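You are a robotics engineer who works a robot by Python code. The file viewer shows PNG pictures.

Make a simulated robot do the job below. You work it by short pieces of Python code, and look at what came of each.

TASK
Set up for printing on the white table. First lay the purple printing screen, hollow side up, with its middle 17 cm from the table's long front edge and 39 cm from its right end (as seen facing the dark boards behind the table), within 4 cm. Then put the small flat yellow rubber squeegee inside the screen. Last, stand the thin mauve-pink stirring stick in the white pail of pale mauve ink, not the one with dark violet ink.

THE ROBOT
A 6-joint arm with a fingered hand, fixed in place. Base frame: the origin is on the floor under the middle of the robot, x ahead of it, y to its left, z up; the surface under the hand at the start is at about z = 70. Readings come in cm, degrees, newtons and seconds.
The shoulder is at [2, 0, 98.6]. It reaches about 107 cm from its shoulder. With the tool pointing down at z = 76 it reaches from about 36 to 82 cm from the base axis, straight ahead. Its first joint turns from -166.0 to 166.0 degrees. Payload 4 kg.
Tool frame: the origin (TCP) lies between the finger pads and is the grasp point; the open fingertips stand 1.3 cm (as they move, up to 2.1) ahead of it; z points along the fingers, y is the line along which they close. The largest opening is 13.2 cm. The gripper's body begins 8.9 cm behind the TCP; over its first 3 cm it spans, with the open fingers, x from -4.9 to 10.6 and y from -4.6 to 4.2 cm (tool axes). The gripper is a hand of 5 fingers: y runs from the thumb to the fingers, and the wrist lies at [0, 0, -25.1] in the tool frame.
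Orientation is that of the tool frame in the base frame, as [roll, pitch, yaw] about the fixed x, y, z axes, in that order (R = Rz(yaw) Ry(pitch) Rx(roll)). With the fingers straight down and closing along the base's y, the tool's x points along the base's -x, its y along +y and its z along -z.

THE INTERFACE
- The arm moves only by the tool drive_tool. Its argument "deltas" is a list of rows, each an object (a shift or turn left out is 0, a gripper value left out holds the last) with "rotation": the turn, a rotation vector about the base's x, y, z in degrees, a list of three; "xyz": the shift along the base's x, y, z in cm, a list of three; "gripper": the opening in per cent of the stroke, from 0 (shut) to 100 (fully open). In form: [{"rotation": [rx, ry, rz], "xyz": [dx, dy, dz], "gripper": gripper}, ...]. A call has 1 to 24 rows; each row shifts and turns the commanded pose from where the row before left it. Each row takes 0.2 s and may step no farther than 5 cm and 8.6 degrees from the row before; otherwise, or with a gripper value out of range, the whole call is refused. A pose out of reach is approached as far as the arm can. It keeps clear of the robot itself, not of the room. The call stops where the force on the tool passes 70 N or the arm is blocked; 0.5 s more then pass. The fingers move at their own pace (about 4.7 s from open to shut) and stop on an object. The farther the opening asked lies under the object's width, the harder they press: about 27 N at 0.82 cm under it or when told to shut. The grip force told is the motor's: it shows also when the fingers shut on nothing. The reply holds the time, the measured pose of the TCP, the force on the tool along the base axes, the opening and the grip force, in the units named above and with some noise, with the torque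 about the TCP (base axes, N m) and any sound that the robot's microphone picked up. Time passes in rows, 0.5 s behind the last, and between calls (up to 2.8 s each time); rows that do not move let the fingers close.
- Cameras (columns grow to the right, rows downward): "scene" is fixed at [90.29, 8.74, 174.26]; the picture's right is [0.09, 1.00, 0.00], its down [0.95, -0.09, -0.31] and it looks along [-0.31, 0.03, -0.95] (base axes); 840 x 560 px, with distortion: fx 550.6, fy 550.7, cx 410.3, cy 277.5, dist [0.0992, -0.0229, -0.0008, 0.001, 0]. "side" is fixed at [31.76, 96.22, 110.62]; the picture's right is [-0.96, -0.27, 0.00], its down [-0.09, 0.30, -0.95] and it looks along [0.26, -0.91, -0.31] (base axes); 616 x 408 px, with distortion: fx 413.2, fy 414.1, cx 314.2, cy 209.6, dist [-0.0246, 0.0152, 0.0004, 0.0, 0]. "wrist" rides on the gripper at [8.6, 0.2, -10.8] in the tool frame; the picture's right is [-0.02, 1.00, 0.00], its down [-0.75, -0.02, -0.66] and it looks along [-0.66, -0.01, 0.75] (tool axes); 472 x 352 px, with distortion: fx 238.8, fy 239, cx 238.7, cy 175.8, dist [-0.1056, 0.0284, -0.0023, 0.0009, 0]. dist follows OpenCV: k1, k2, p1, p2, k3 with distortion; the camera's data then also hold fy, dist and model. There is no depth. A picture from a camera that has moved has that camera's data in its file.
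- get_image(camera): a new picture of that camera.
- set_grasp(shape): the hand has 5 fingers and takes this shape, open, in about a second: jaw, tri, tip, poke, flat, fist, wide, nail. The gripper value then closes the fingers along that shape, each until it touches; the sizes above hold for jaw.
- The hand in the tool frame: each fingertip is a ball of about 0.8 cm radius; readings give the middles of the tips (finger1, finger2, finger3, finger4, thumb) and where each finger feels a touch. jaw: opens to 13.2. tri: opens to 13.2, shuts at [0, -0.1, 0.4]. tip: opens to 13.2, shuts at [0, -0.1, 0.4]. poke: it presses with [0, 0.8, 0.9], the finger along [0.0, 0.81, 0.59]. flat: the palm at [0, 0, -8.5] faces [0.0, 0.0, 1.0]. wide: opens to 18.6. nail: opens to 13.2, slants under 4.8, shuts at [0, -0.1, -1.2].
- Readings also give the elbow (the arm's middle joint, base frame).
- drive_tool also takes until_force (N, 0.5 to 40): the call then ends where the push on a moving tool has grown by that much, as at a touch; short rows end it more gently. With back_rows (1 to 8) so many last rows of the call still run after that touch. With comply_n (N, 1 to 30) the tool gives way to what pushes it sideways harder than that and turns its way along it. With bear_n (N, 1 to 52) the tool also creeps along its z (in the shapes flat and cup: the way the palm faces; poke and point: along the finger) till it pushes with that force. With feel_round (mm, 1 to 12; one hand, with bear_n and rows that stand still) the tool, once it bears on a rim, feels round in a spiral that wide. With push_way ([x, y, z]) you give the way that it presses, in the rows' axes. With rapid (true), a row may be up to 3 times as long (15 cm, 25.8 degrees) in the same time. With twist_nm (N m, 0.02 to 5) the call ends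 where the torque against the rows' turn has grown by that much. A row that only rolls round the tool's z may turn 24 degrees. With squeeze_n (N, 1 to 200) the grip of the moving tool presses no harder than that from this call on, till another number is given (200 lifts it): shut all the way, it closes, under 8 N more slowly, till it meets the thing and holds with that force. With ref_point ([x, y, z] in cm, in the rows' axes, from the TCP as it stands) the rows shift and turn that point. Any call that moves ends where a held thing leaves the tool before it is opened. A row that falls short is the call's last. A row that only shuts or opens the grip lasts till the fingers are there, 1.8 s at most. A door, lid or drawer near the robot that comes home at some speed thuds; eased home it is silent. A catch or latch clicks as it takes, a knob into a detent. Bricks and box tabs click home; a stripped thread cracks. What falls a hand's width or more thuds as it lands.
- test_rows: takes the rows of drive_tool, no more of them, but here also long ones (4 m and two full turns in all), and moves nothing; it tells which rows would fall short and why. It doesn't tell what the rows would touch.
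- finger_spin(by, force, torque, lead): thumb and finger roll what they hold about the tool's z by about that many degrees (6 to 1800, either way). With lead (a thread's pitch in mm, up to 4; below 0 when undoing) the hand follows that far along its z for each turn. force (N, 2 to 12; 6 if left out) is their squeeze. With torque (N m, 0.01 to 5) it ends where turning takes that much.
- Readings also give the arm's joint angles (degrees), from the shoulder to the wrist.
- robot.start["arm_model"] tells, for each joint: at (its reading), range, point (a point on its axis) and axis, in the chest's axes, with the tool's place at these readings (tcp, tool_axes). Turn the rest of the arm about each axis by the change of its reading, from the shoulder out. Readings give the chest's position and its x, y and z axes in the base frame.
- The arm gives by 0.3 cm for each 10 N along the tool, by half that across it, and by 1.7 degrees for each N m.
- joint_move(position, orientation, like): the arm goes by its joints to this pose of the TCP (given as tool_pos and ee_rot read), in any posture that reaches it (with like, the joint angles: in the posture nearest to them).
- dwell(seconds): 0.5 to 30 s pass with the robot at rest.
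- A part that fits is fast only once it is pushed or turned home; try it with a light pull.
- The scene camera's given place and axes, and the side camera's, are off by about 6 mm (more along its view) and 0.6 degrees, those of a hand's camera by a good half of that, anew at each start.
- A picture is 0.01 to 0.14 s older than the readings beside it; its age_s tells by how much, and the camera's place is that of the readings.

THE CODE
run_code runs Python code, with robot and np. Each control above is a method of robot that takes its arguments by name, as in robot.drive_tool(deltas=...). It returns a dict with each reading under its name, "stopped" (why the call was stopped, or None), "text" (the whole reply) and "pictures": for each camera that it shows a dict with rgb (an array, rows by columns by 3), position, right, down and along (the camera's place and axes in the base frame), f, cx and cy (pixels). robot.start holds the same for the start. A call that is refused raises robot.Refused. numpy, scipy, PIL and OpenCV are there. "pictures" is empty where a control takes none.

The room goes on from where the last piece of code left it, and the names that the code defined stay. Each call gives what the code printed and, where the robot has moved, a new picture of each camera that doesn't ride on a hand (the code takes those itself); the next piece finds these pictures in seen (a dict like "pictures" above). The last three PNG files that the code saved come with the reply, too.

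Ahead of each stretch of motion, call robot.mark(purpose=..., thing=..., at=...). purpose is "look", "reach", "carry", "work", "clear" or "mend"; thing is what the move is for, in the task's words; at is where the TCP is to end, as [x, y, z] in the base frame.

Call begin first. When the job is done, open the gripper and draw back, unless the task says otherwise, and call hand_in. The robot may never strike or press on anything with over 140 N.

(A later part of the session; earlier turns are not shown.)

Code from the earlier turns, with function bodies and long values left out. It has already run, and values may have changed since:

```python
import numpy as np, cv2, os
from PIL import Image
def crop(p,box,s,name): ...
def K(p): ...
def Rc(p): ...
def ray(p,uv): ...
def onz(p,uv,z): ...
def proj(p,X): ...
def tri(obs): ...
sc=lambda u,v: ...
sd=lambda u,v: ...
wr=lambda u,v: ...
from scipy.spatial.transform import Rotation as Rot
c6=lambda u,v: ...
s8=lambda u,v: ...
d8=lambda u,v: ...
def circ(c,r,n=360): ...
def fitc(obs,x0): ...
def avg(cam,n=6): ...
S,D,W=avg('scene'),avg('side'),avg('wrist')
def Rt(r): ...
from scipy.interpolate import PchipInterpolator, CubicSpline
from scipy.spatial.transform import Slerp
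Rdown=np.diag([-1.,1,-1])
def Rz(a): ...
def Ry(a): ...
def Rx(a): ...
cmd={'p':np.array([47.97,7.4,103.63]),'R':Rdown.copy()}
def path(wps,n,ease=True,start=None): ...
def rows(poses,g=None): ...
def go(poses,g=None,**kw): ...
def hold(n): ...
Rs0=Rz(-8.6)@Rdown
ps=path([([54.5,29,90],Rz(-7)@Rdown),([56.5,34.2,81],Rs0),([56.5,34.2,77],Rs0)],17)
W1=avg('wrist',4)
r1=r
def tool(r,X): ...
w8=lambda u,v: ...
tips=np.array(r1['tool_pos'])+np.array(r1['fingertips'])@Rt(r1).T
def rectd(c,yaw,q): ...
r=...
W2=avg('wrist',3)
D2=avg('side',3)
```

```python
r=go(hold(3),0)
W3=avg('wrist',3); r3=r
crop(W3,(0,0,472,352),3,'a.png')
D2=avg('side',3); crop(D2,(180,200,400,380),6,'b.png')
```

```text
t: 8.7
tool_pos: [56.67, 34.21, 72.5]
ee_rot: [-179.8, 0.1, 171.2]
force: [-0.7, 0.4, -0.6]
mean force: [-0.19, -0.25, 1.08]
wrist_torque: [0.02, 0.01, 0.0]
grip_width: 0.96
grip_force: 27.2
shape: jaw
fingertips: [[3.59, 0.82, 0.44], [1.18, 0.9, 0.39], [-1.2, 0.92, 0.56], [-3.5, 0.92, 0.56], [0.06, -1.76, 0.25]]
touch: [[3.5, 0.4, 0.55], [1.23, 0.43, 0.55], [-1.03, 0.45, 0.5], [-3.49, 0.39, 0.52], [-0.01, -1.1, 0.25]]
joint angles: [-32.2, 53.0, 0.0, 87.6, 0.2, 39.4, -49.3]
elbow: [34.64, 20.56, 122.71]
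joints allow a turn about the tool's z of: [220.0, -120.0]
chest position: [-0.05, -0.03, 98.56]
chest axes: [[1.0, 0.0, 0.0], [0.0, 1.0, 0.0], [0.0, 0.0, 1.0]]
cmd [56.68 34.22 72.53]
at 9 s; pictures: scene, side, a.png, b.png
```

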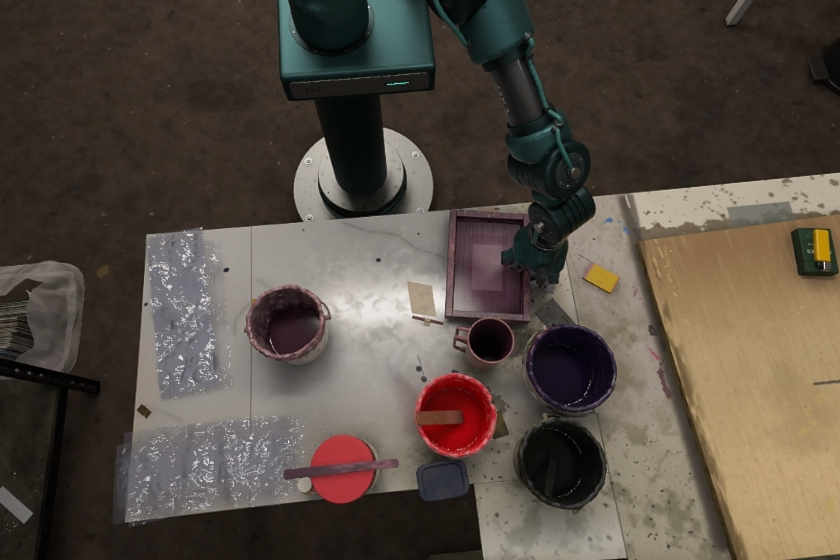

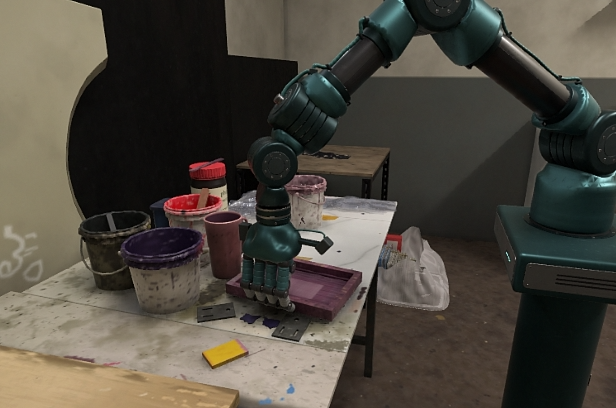

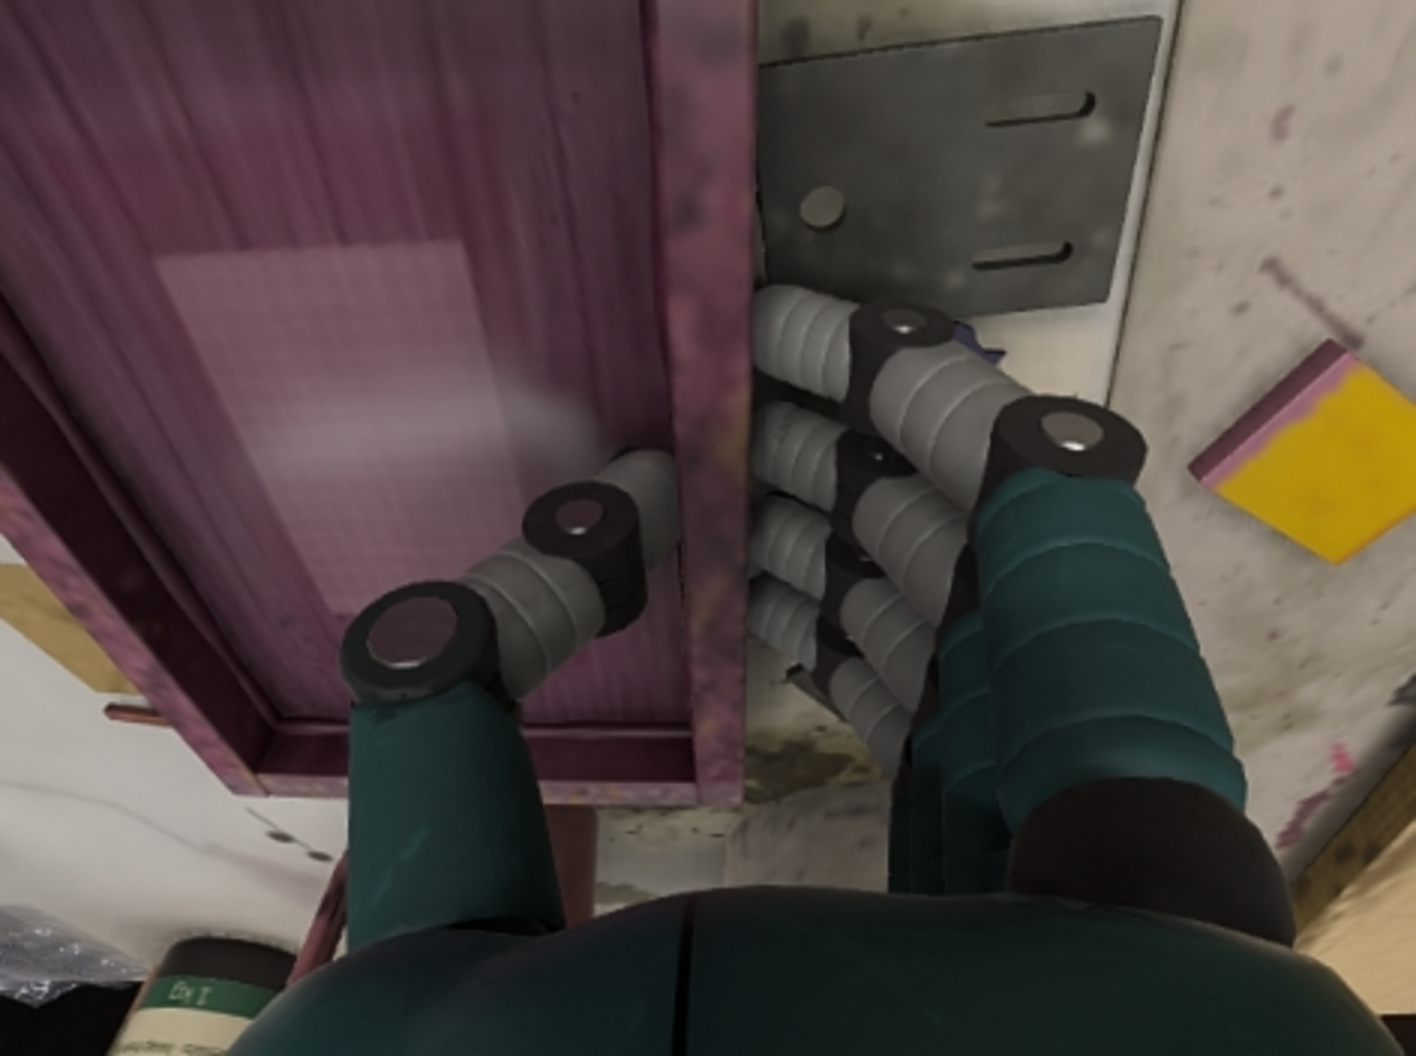

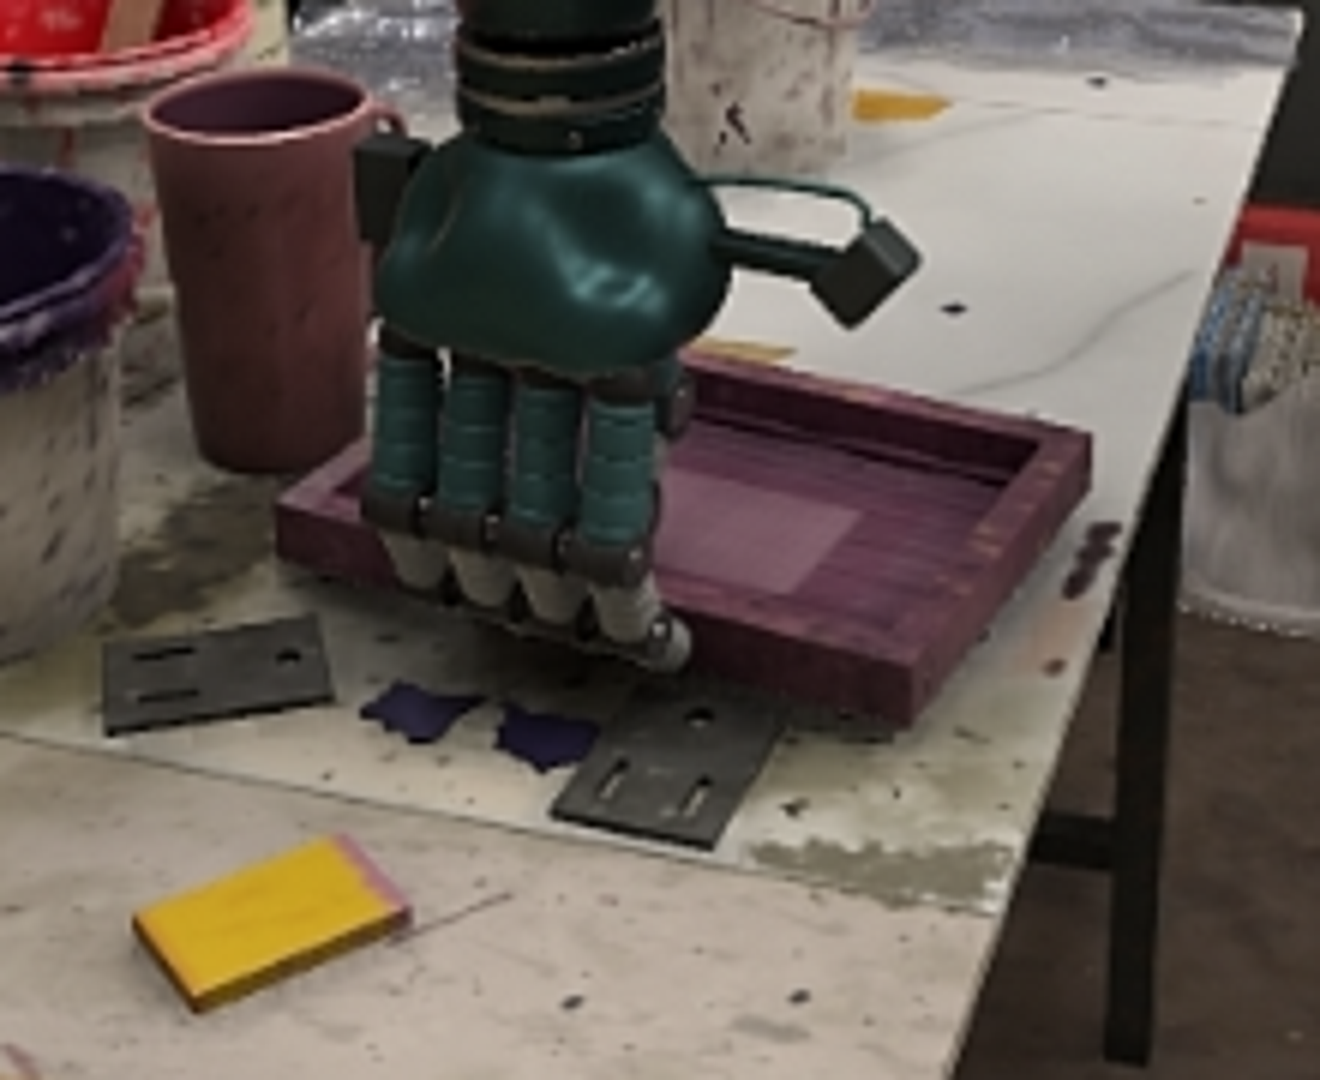

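```python
robot.mark(purpose='carry',thing='purple printing screen',at=[52.5,6.9,72.5])
r=go(path([([56.0,34.2,76.5],Rs0)],6),0)
W4=avg('wrist',3); r4=r
crop(W4,(0,0,472,352),3,'a.png')
D2=avg('side',3); crop(D2,(180,200,400,380),6,'b.png')
```

```text
t: 10.3
tool_pos: [56.02, 34.3, 76.52]
ee_rot: [179.8, -0.3, 171.3]
force: [1.1, 1.1, -1.6]
wrist_torque: [0.08, -0.03, -0.01]
grip_width: 0.96
grip_force: 27.3
shape: jaw
fingertips: [[3.59, 0.82, 0.44], [1.18, 0.9, 0.39], [-1.2, 0.92, 0.56], [-3.5, 0.92, 0.56], [0.06, -1.76, 0.25]]
touch: [[3.44, 0.42, 0.48], [1.18, 0.41, 0.49], [-1.1, 0.38, 0.5], [-3.57, 0.48, 0.51], [-0.01, -0.95, 0.3]]
joint angles: [-32.2, 49.0, 0.0, 88.6, -0.5, 42.5, -48.8]
elbow: [33.26, 19.83, 125.27]
joints allow a turn about the tool's z of: [220.0, -120.0]
chest position: [-0.05, -0.03, 98.56]
chest axes: [[1.0, 0.0, 0.0], [0.0, 1.0, 0.0], [0.0, 0.0, 1.0]]
cmd [56.  34.2 76.5]
at 10 s; pictures: scene, side, a.png, b.png
```

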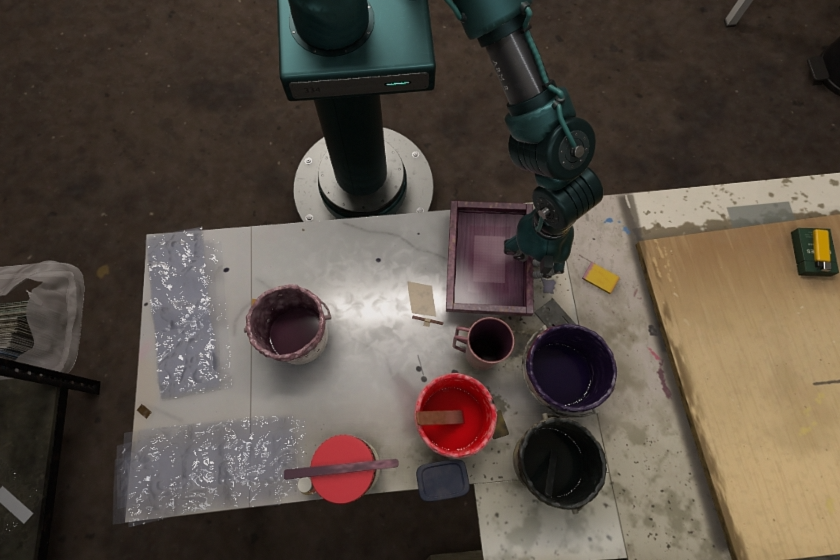

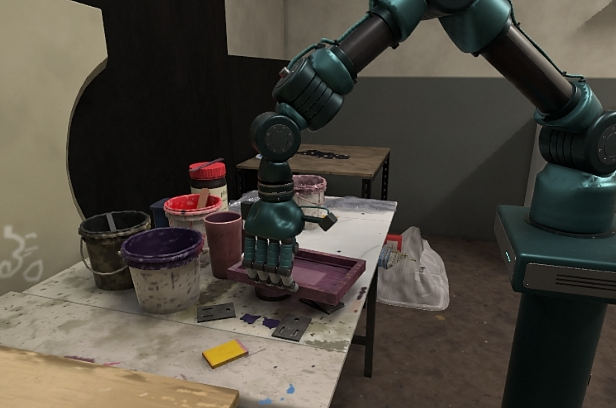

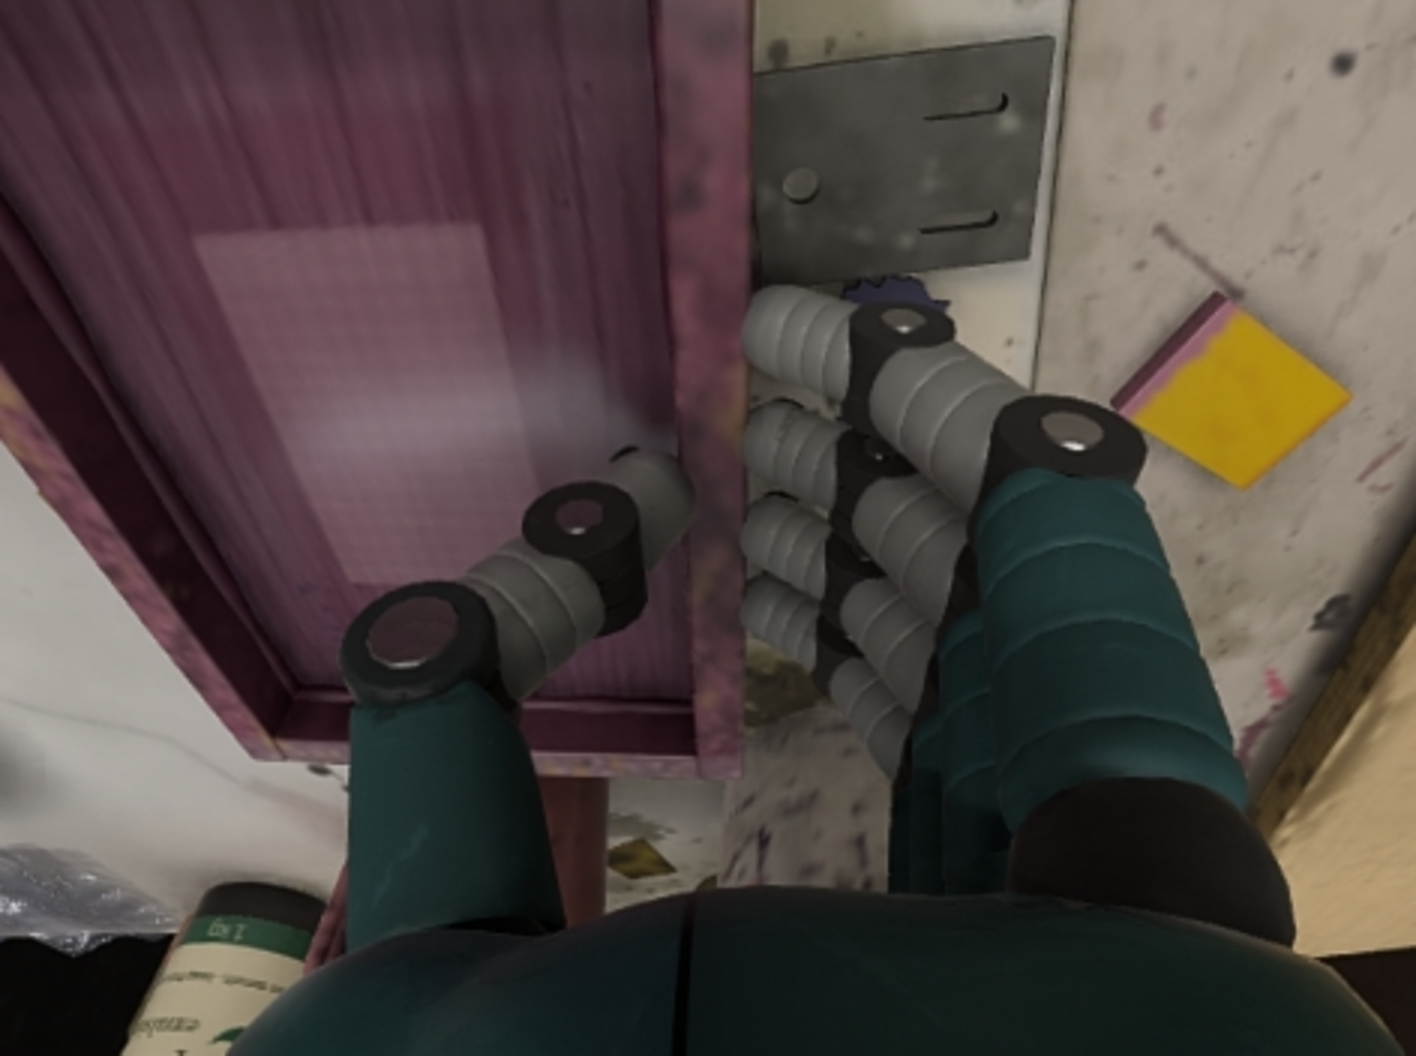

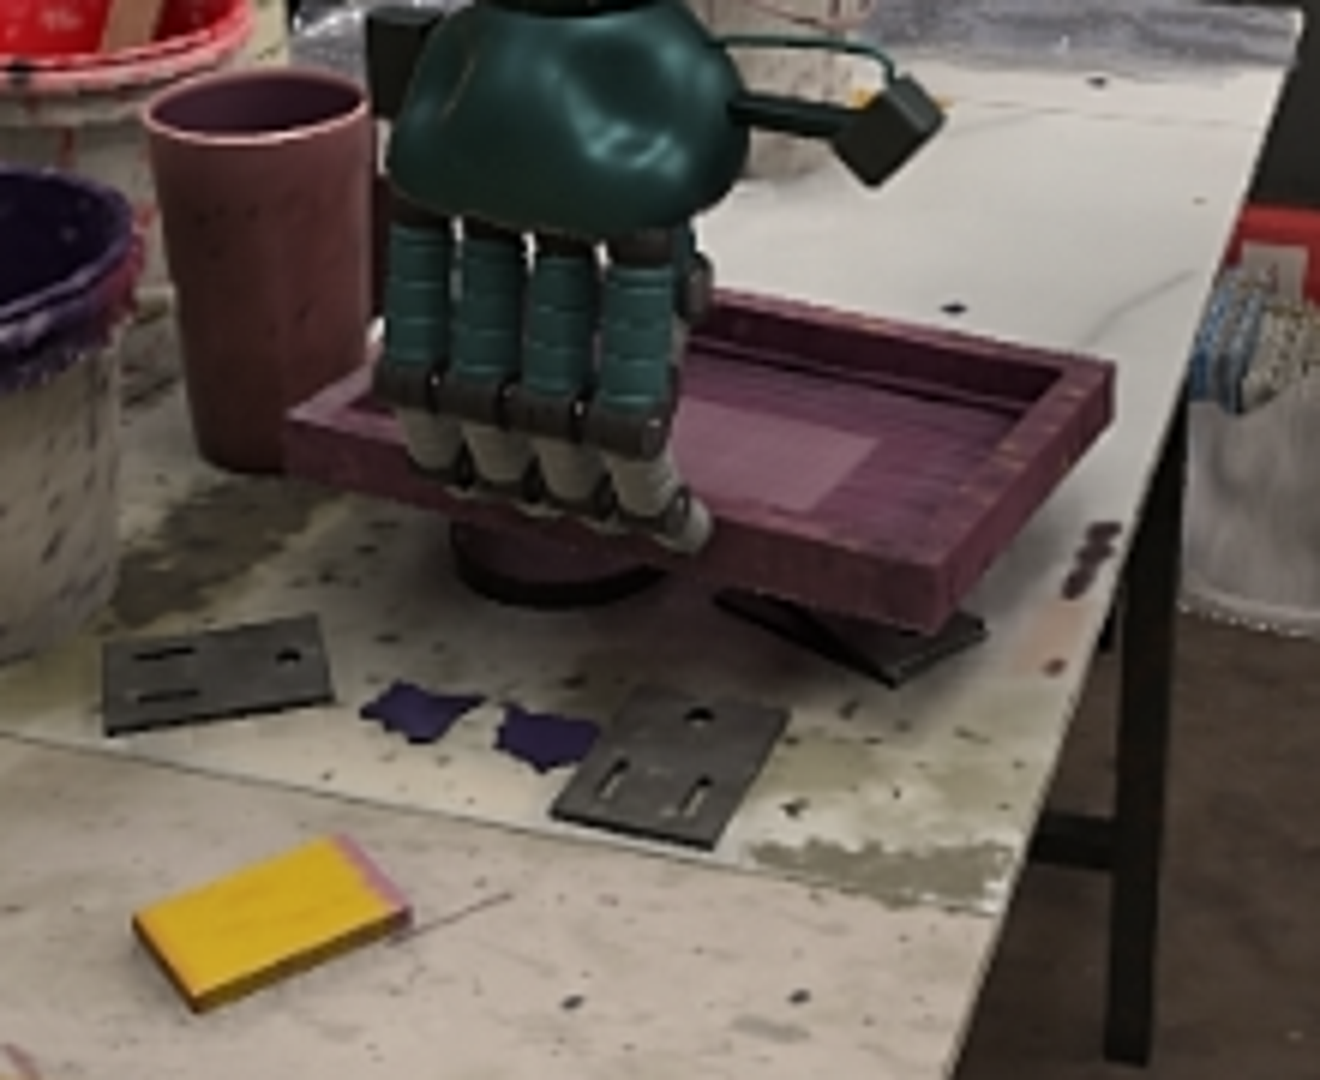

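```python
g=robot.get_image(camera='wrist'); print(g['text'],g['taken'])
W5=avg('wrist',4); S5=avg('scene',4); D5=avg('side',4)
def gray(p): return cv2.cvtColor(p['rgb'],cv2.COLOR_RGB2GRAY)
pt=np.array([wr(193,236),wr(482,224),wr(254,759),wr(742,777),wr(700,150)],np.float32)
q,st,e=cv2.calcOpticalFlowPyrLK(gray(W4),gray(W5),pt,None,winSize=(15,15)); print(q-pt)
d6=lambda u,v:(180+(u+.5)/6-.5,200+(v+.5)/6-.5)
crop(S5,(430,185,590,330),8,'a.png')
im=np.hstack([W3['rgb'][70:290,160:310],W5['rgb'][70:290,160:310]]); Image.fromarray(im).resize((1800,1320),Image.BICUBIC).save('b.png')
crop(D5,(180,200,400,380),8,'c.png')
```

```text
taken 
[[-0.67 -0.94]
 [-0.1  -1.38]
 [ 0.1  -0.23]
 [ 0.1  -0.33]
 [-2.57  1.8 ]]
at 10 s; pictures: a.png, b.png, c.png
```

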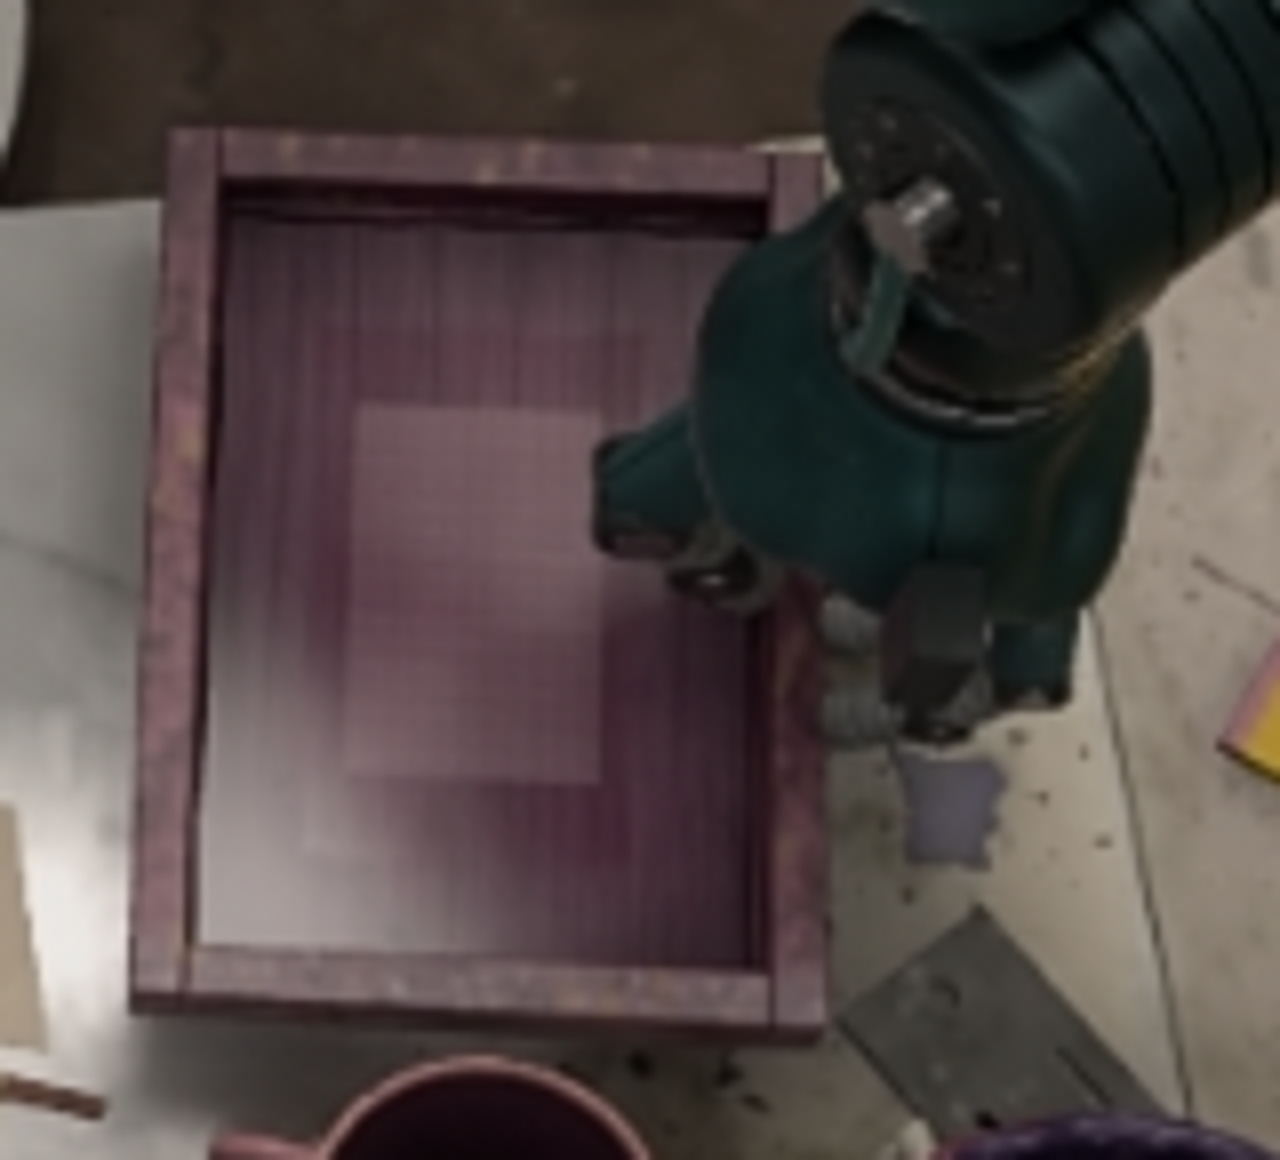

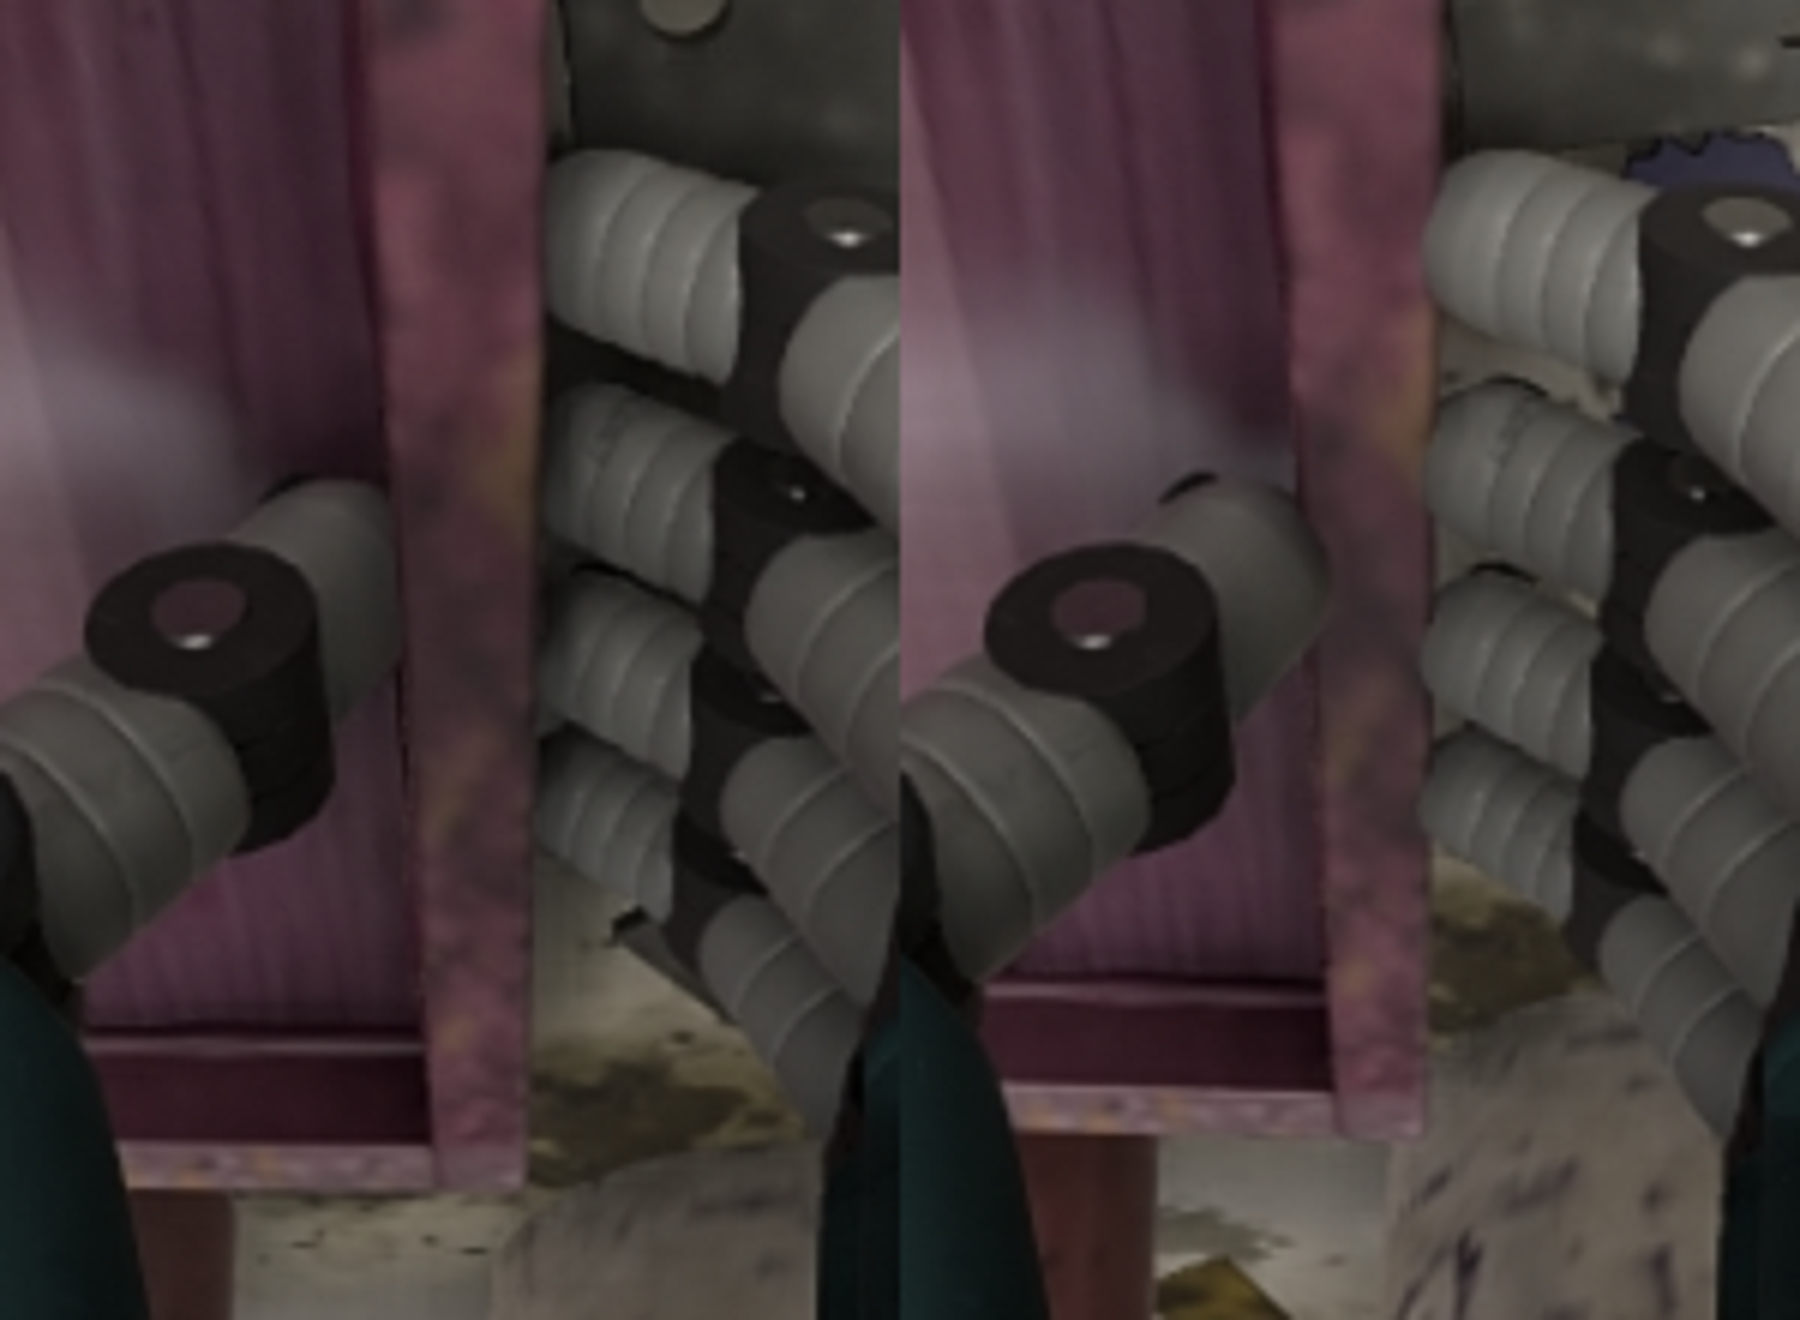

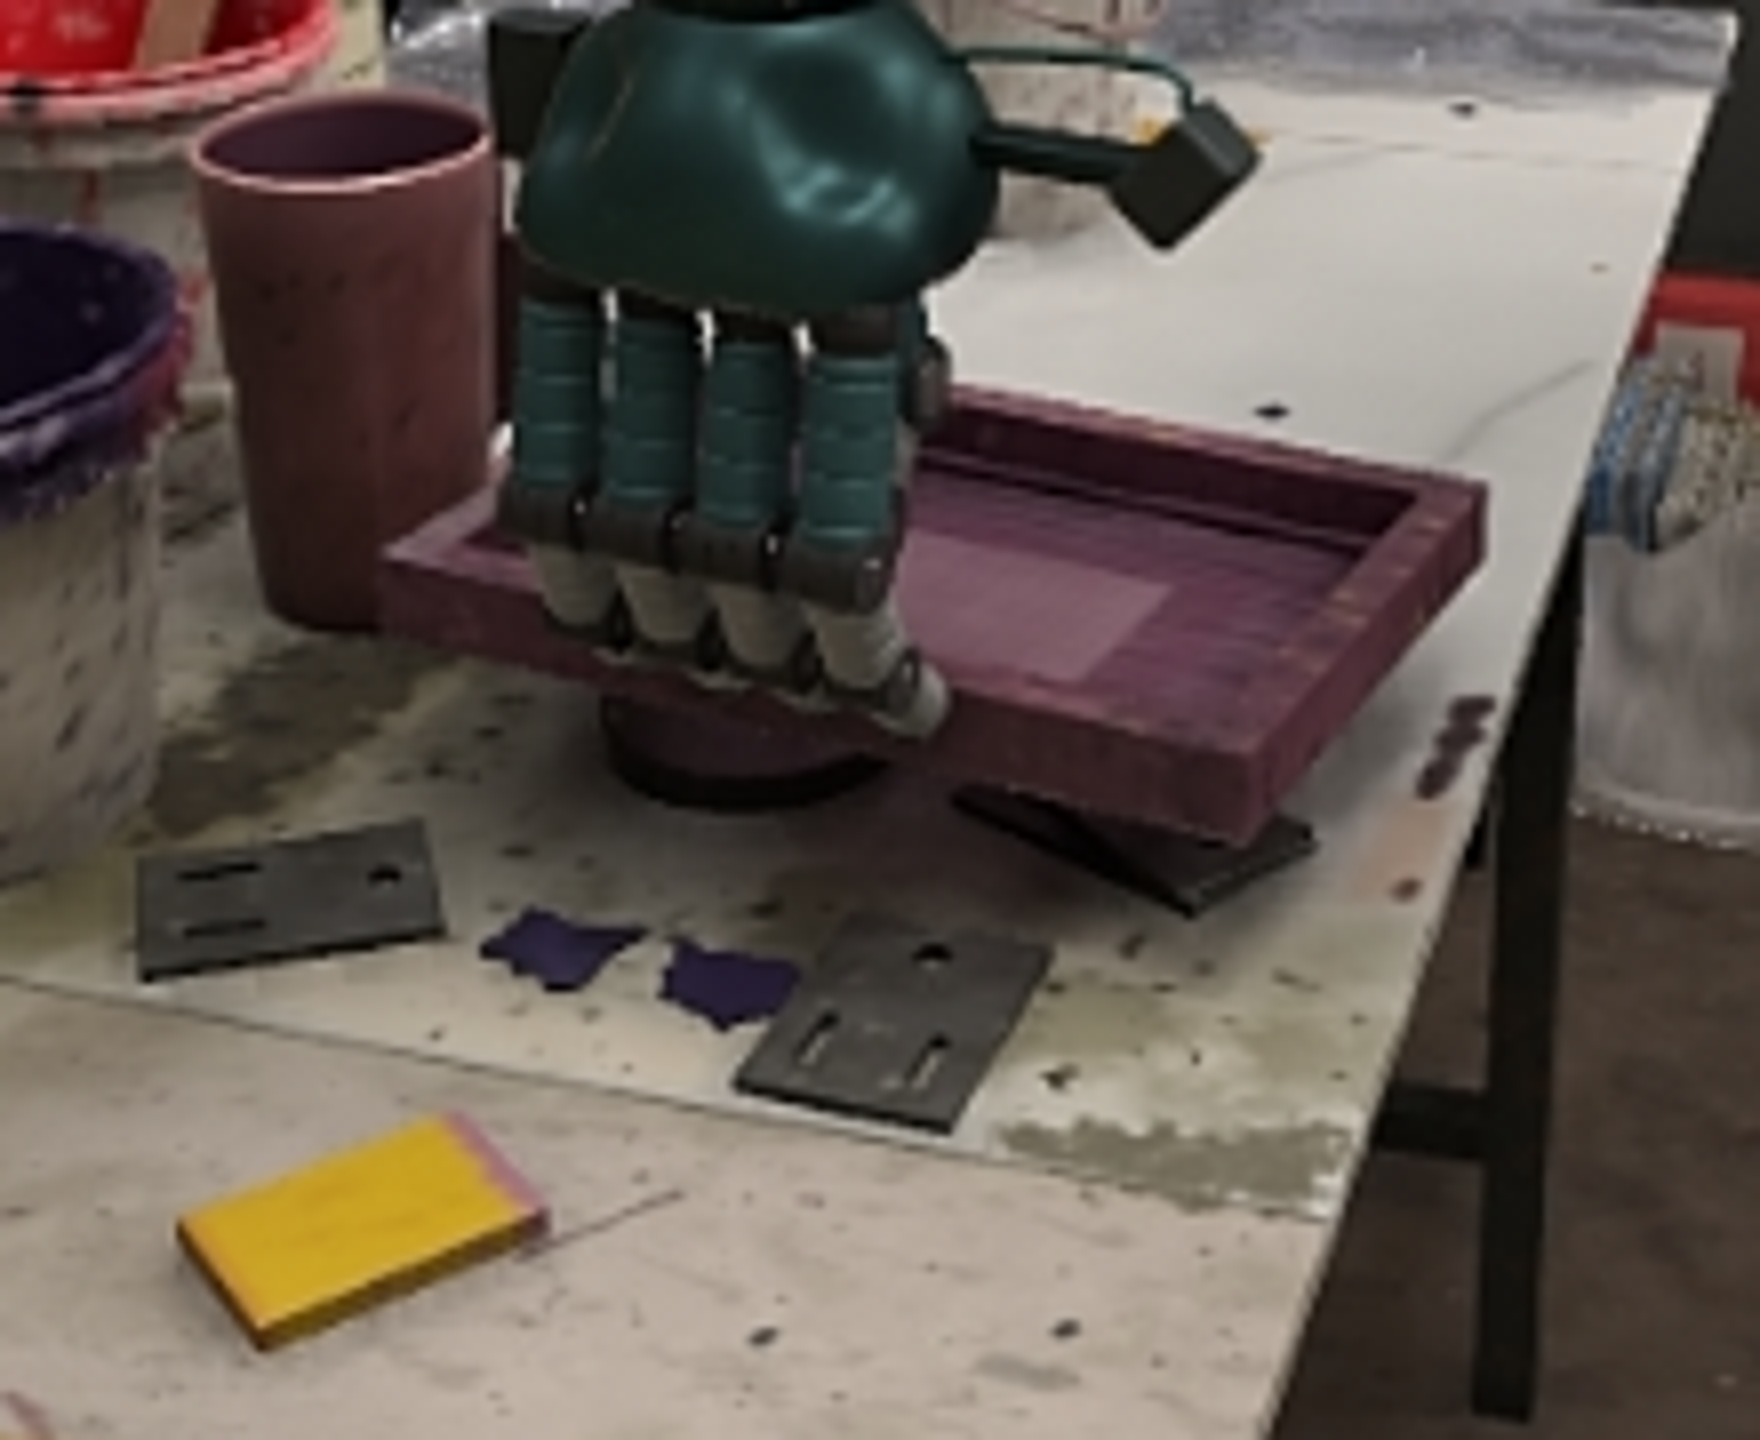

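```python
W6=avg('wrist',6)
def shift(a,b,box):
    A=gray(a)[box[1]:box[3],box[0]:box[2]].astype(np.float32);B=gray(b)[box[1]:box[3],box[0]:box[2]].astype(np.float32)
    M=np.eye(2,3,dtype=np.float32); cc,M=cv2.findTransformECC(A,B,M,cv2.MOTION_TRANSLATION,(3,200,1e-6),None,3); return M[:,2],round(cc,3)
for box in [(55,68,80,92),(150,65,172,88),(72,225,105,255),(205,228,240,258),(300,95,325,120)]:
    print(box,shift(W4,W5,box),shift(W5,W6,box))
t8=lambda u,v:(430+(u+.5)/8-.5,185+(v+.5)/8-.5)
for k,v in {'A':(t8(172,128),d8(1487,483),s8(160,118),d8(1460,580)),'B':(t8(824,154),d8(1252,752),s8(796,152),d8(1217,880)),'C':(t8(826,1027),d8(383,552),s8(795,1003),d8(373,664))}.items():
    X=tri([(S,v[0]),(D,v[1])])[0];Y=tri([(S,v[2]),(D,v[3])])[0];print(k,X,X-Y,tool(r4,X))
```

```text
(55, 68, 80, 92) (array([0.05, 0.  ], dtype=float32), 0.998) (array([-0.12, -0.13], dtype=float32), 0.988)
(150, 65, 172, 88) (array([-0.01, -0.09], dtype=float32), 0.998) (array([-0.01,  0.03], dtype=float32), 1.0)
(72, 225, 105, 255) (array([-0.01, -0.01], dtype=float32), 1.0) (array([0.01, 0.  ], dtype=float32), 1.0)
(205, 228, 240, 258) (array([0.  , 0.01], dtype=float32), 1.0) (array([-0., -0.], dtype=float32), 1.0)
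(300, 95, 325, 120) (array([0.01, 0.  ], dtype=float32), 1.0) (array([-0., -0.], dtype=float32), 1.0)
A [42.62 21.21 75.5 ] [-0.58  0.16  2.81] [ 11.26 -14.97   1.02]
B [45.08 36.81 76.08] [-0.66  0.1   3.18] [11.19  0.82  0.5 ]
C [66.79 33.31 76.08] [-0.55  0.16  3.09] [-10.8    0.65   0.39]
at 10 s; pictures: none, as the robot has not moved
```

```python
r=robot.dwell(seconds=0.5); print(r['text'])
W7=avg('wrist',6)
for box in [(55,68,80,92),(150,65,172,88),(72,225,105,255),(205,228,240,258),(300,95,325,120)]:
    try: print(box,shift(W6,W7,box))
    except Exception as e: print('fail')
crop(W7,(0,0,472,352),3,'a.png')
```

```text
t: 10.8
tool_pos: [56.01, 34.3, 76.5]
ee_rot: [179.8, -0.3, 171.3]
force: [0.2, -0.3, -0.9]
mean force: [0.17, 0.33, -1.5]
wrist_torque: [0.12, -0.04, 0.01]
grip_width: 0.96
grip_force: 27.4
shape: jaw
fingertips: [[3.59, 0.82, 0.44], [1.18, 0.9, 0.39], [-1.2, 0.92, 0.56], [-3.5, 0.92, 0.56], [0.06, -1.76, 0.25]]
touch: [[3.58, 0.41, 0.53], [1.24, 0.41, 0.46], [-1.1, 0.39, 0.48], [-3.52, 0.4, 0.47], [0.06, -1.0, 0.3]]
joint angles: [-32.2, 49.0, 0.0, 88.6, -0.5, 42.5, -48.8]
elbow: [33.26, 19.83, 125.27]
chest position: [-0.05, -0.03, 98.56]
chest axes: [[1.0, 0.0, 0.0], [0.0, 1.0, 0.0], [0.0, 0.0, 1.0]]
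(55, 68, 80, 92) (array([ 0.3, -0. ], dtype=float32), 0.916)
(150, 65, 172, 88) (array([ 0.11, -0.23], dtype=float32), 0.987)
(72, 225, 105, 255) (array([ 0.1 , -0.35], dtype=float32), 0.998)
(205, 228, 240, 258) (array([-0.02, -0.05], dtype=float32), 1.0)
(300, 95, 325, 120) (array([-0.01,  0.09], dtype=float32), 0.999)
at 11 s; pictures: scene, side, a.png
```

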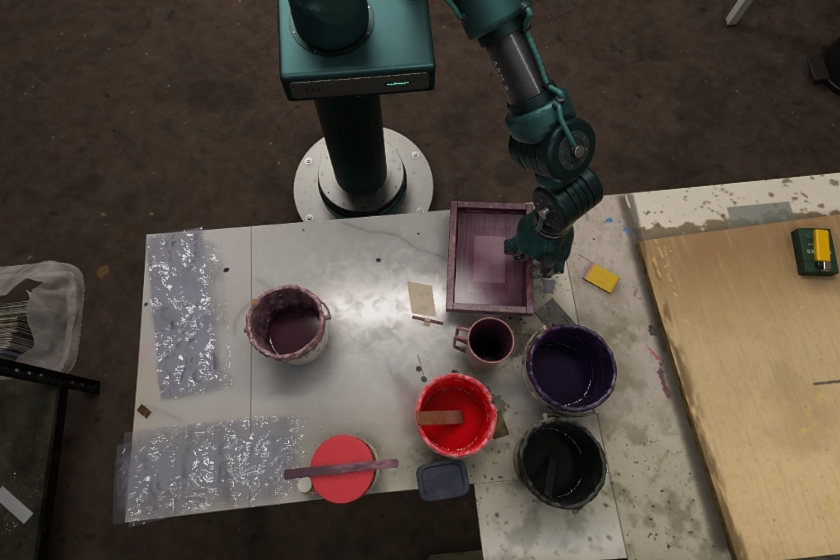

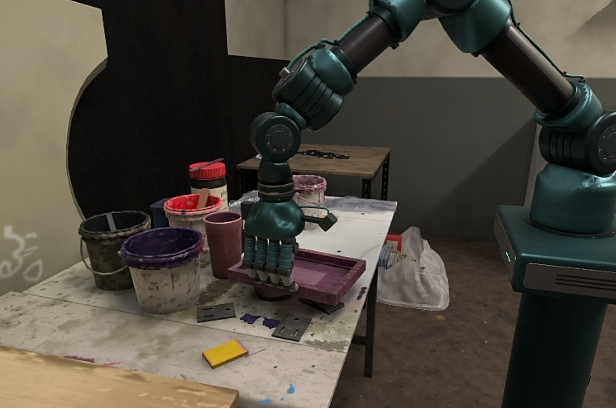

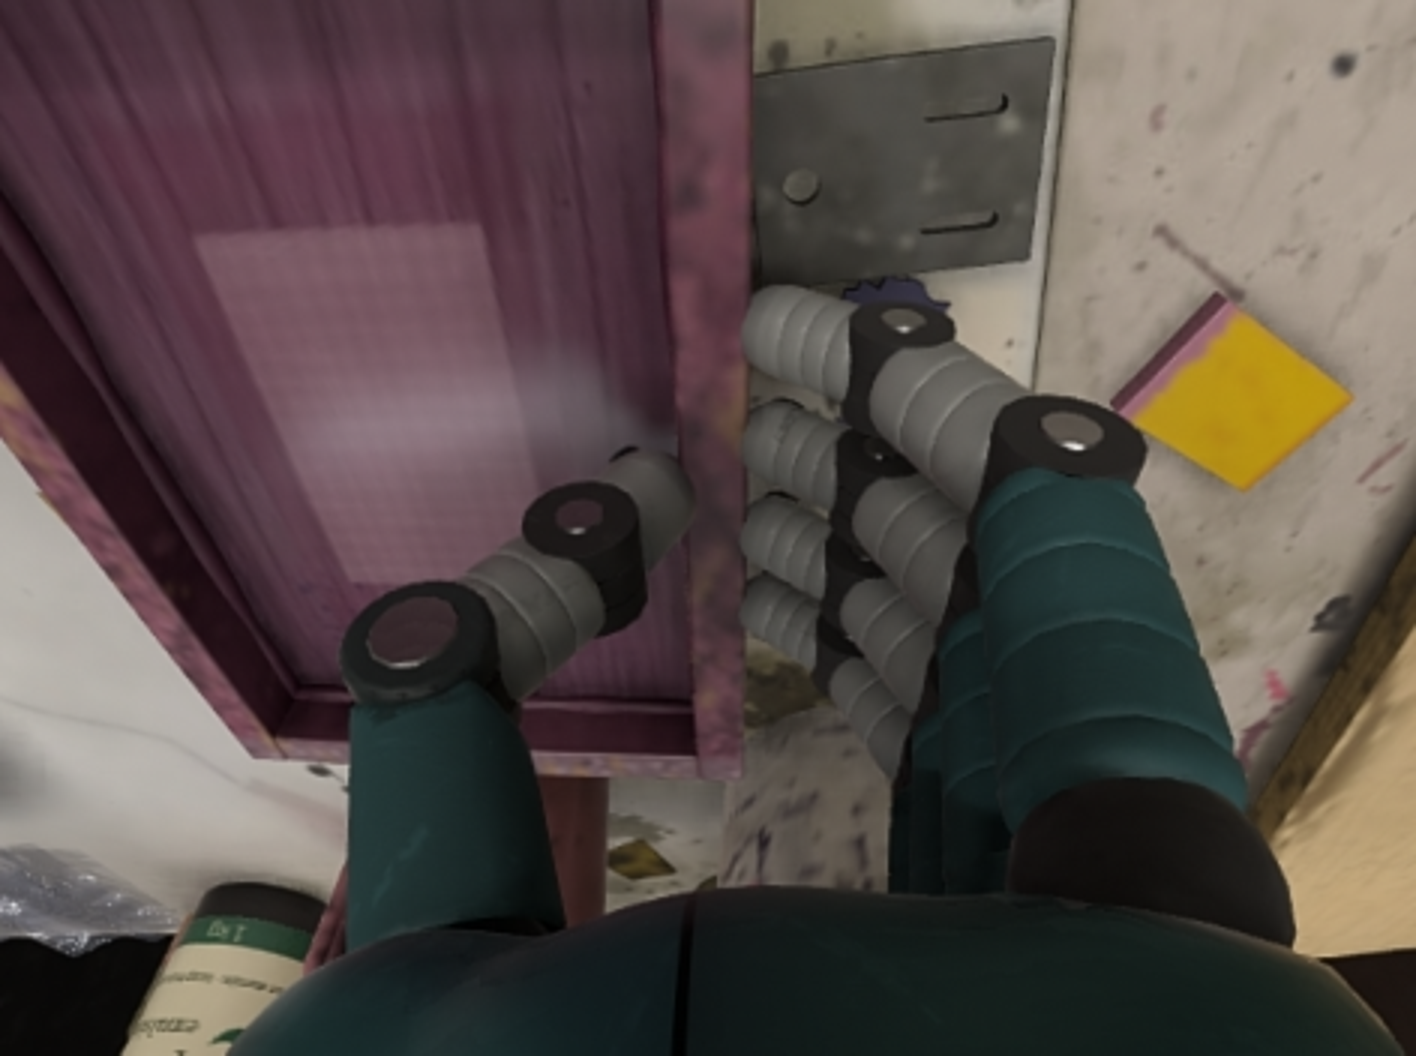

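```python
cs=np.mean([onz(S,t8(172,128),75.55),onz(S,t8(824,154),76.05),onz(S,t8(826,1027),76.05),onz(S,t8(134,990),75.55)],0)
ct=np.array(r4['tool_pos'])+Rt(r4)@[0.1,-7.6,0]
e=(cs-ct)[:2]; print('scene centre',cs,'by touch',ct,e)
def tcp_for(c,yaw,z):
    R=Rz(yaw)@Rdown; p=np.r_[np.array(c)-e*0.8,z]-R@[0.1,-7.6,0]; return p,R
ps=path([tcp_for([54.3,15],17,75.8),tcp_for([55.8,4.6],37,74.9),tcp_for([57.2,1.15],41,74.2)],18)
cl=[]
for p,R in ps:
    c=(p+R@[0.1,-7.6,0])[:2]+e*.8; yaw=np.degrees(np.arctan2(-R[1,0],-R[0,0]))
    cl.append([rectd(c,yaw,[66.1,-10.3])-5.6,rectd(c,yaw,[72.3,23.9])-3.6,rectd(c,yaw,[70.5,18.3])-1])
print(np.min(cl,0),ps[-1][0])
t=robot.test_rows(deltas=rows(ps))['text'];print(t)
if np.min(cl)>0.6 and 'every row' in t:
    r=go(ps,0); r8=r
    S8=avg('scene',4);D8=avg('side',4);W8=avg('wrist',3)
    crop(S8,(230,205,450,385),7,'a.png');crop(D8,(230,160,410,300),8,'b.png');crop(W8,(0,0,472,352),3,'c.png')
```

```text
scene centre [54.85 27.33 75.8 ] by touch [54.77 26.8  76.49] [0.08 0.53]
[0.88 3.16 4.16] [52.22  6.53 74.2 ]
every row is in reach
fingertips at the last pose, as now bent (base frame): [[49.0, 5.0, 73.7], [50.7, 6.5, 73.7], [52.5, 8.1, 73.7], [54.2, 9.6, 73.7], [53.3, 5.3, 74.0]]
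t: 14.8
tool_pos: [52.14, 6.63, 74.26]
ee_rot: [179.8, 0.0, -138.8]
force: [0.2, -1.2, -1.6]
wrist_torque: [0.12, 0.06, 0.01]
grip_width: 0.96
grip_force: 27.3
shape: jaw
fingertips: [[3.59, 0.82, 0.44], [1.18, 0.9, 0.39], [-1.2, 0.92, 0.56], [-3.5, 0.92, 0.56], [0.06, -1.76, 0.25]]
touch: [[3.52, 0.48, 0.47], [1.23, 0.47, 0.56], [-1.08, 0.45, 0.5], [-3.53, 0.45, 0.49], [0.09, -0.93, 0.33]]
joint angles: [-7.4, 40.6, 0.0, 115.8, -0.1, 23.8, -123.7]
elbow: [34.59, 4.08, 130.53]
joints allow a turn about the tool's z of: [290.0, -40.0]
chest position: [-0.05, -0.03, 98.56]
chest axes: [[1.0, 0.0, 0.0], [0.0, 1.0, 0.0], [0.0, 0.0, 1.0]]
cmd [52.22  6.53 74.2 ]
at 15 s; pictures: scene, side, a.png, b.png, c.png
```

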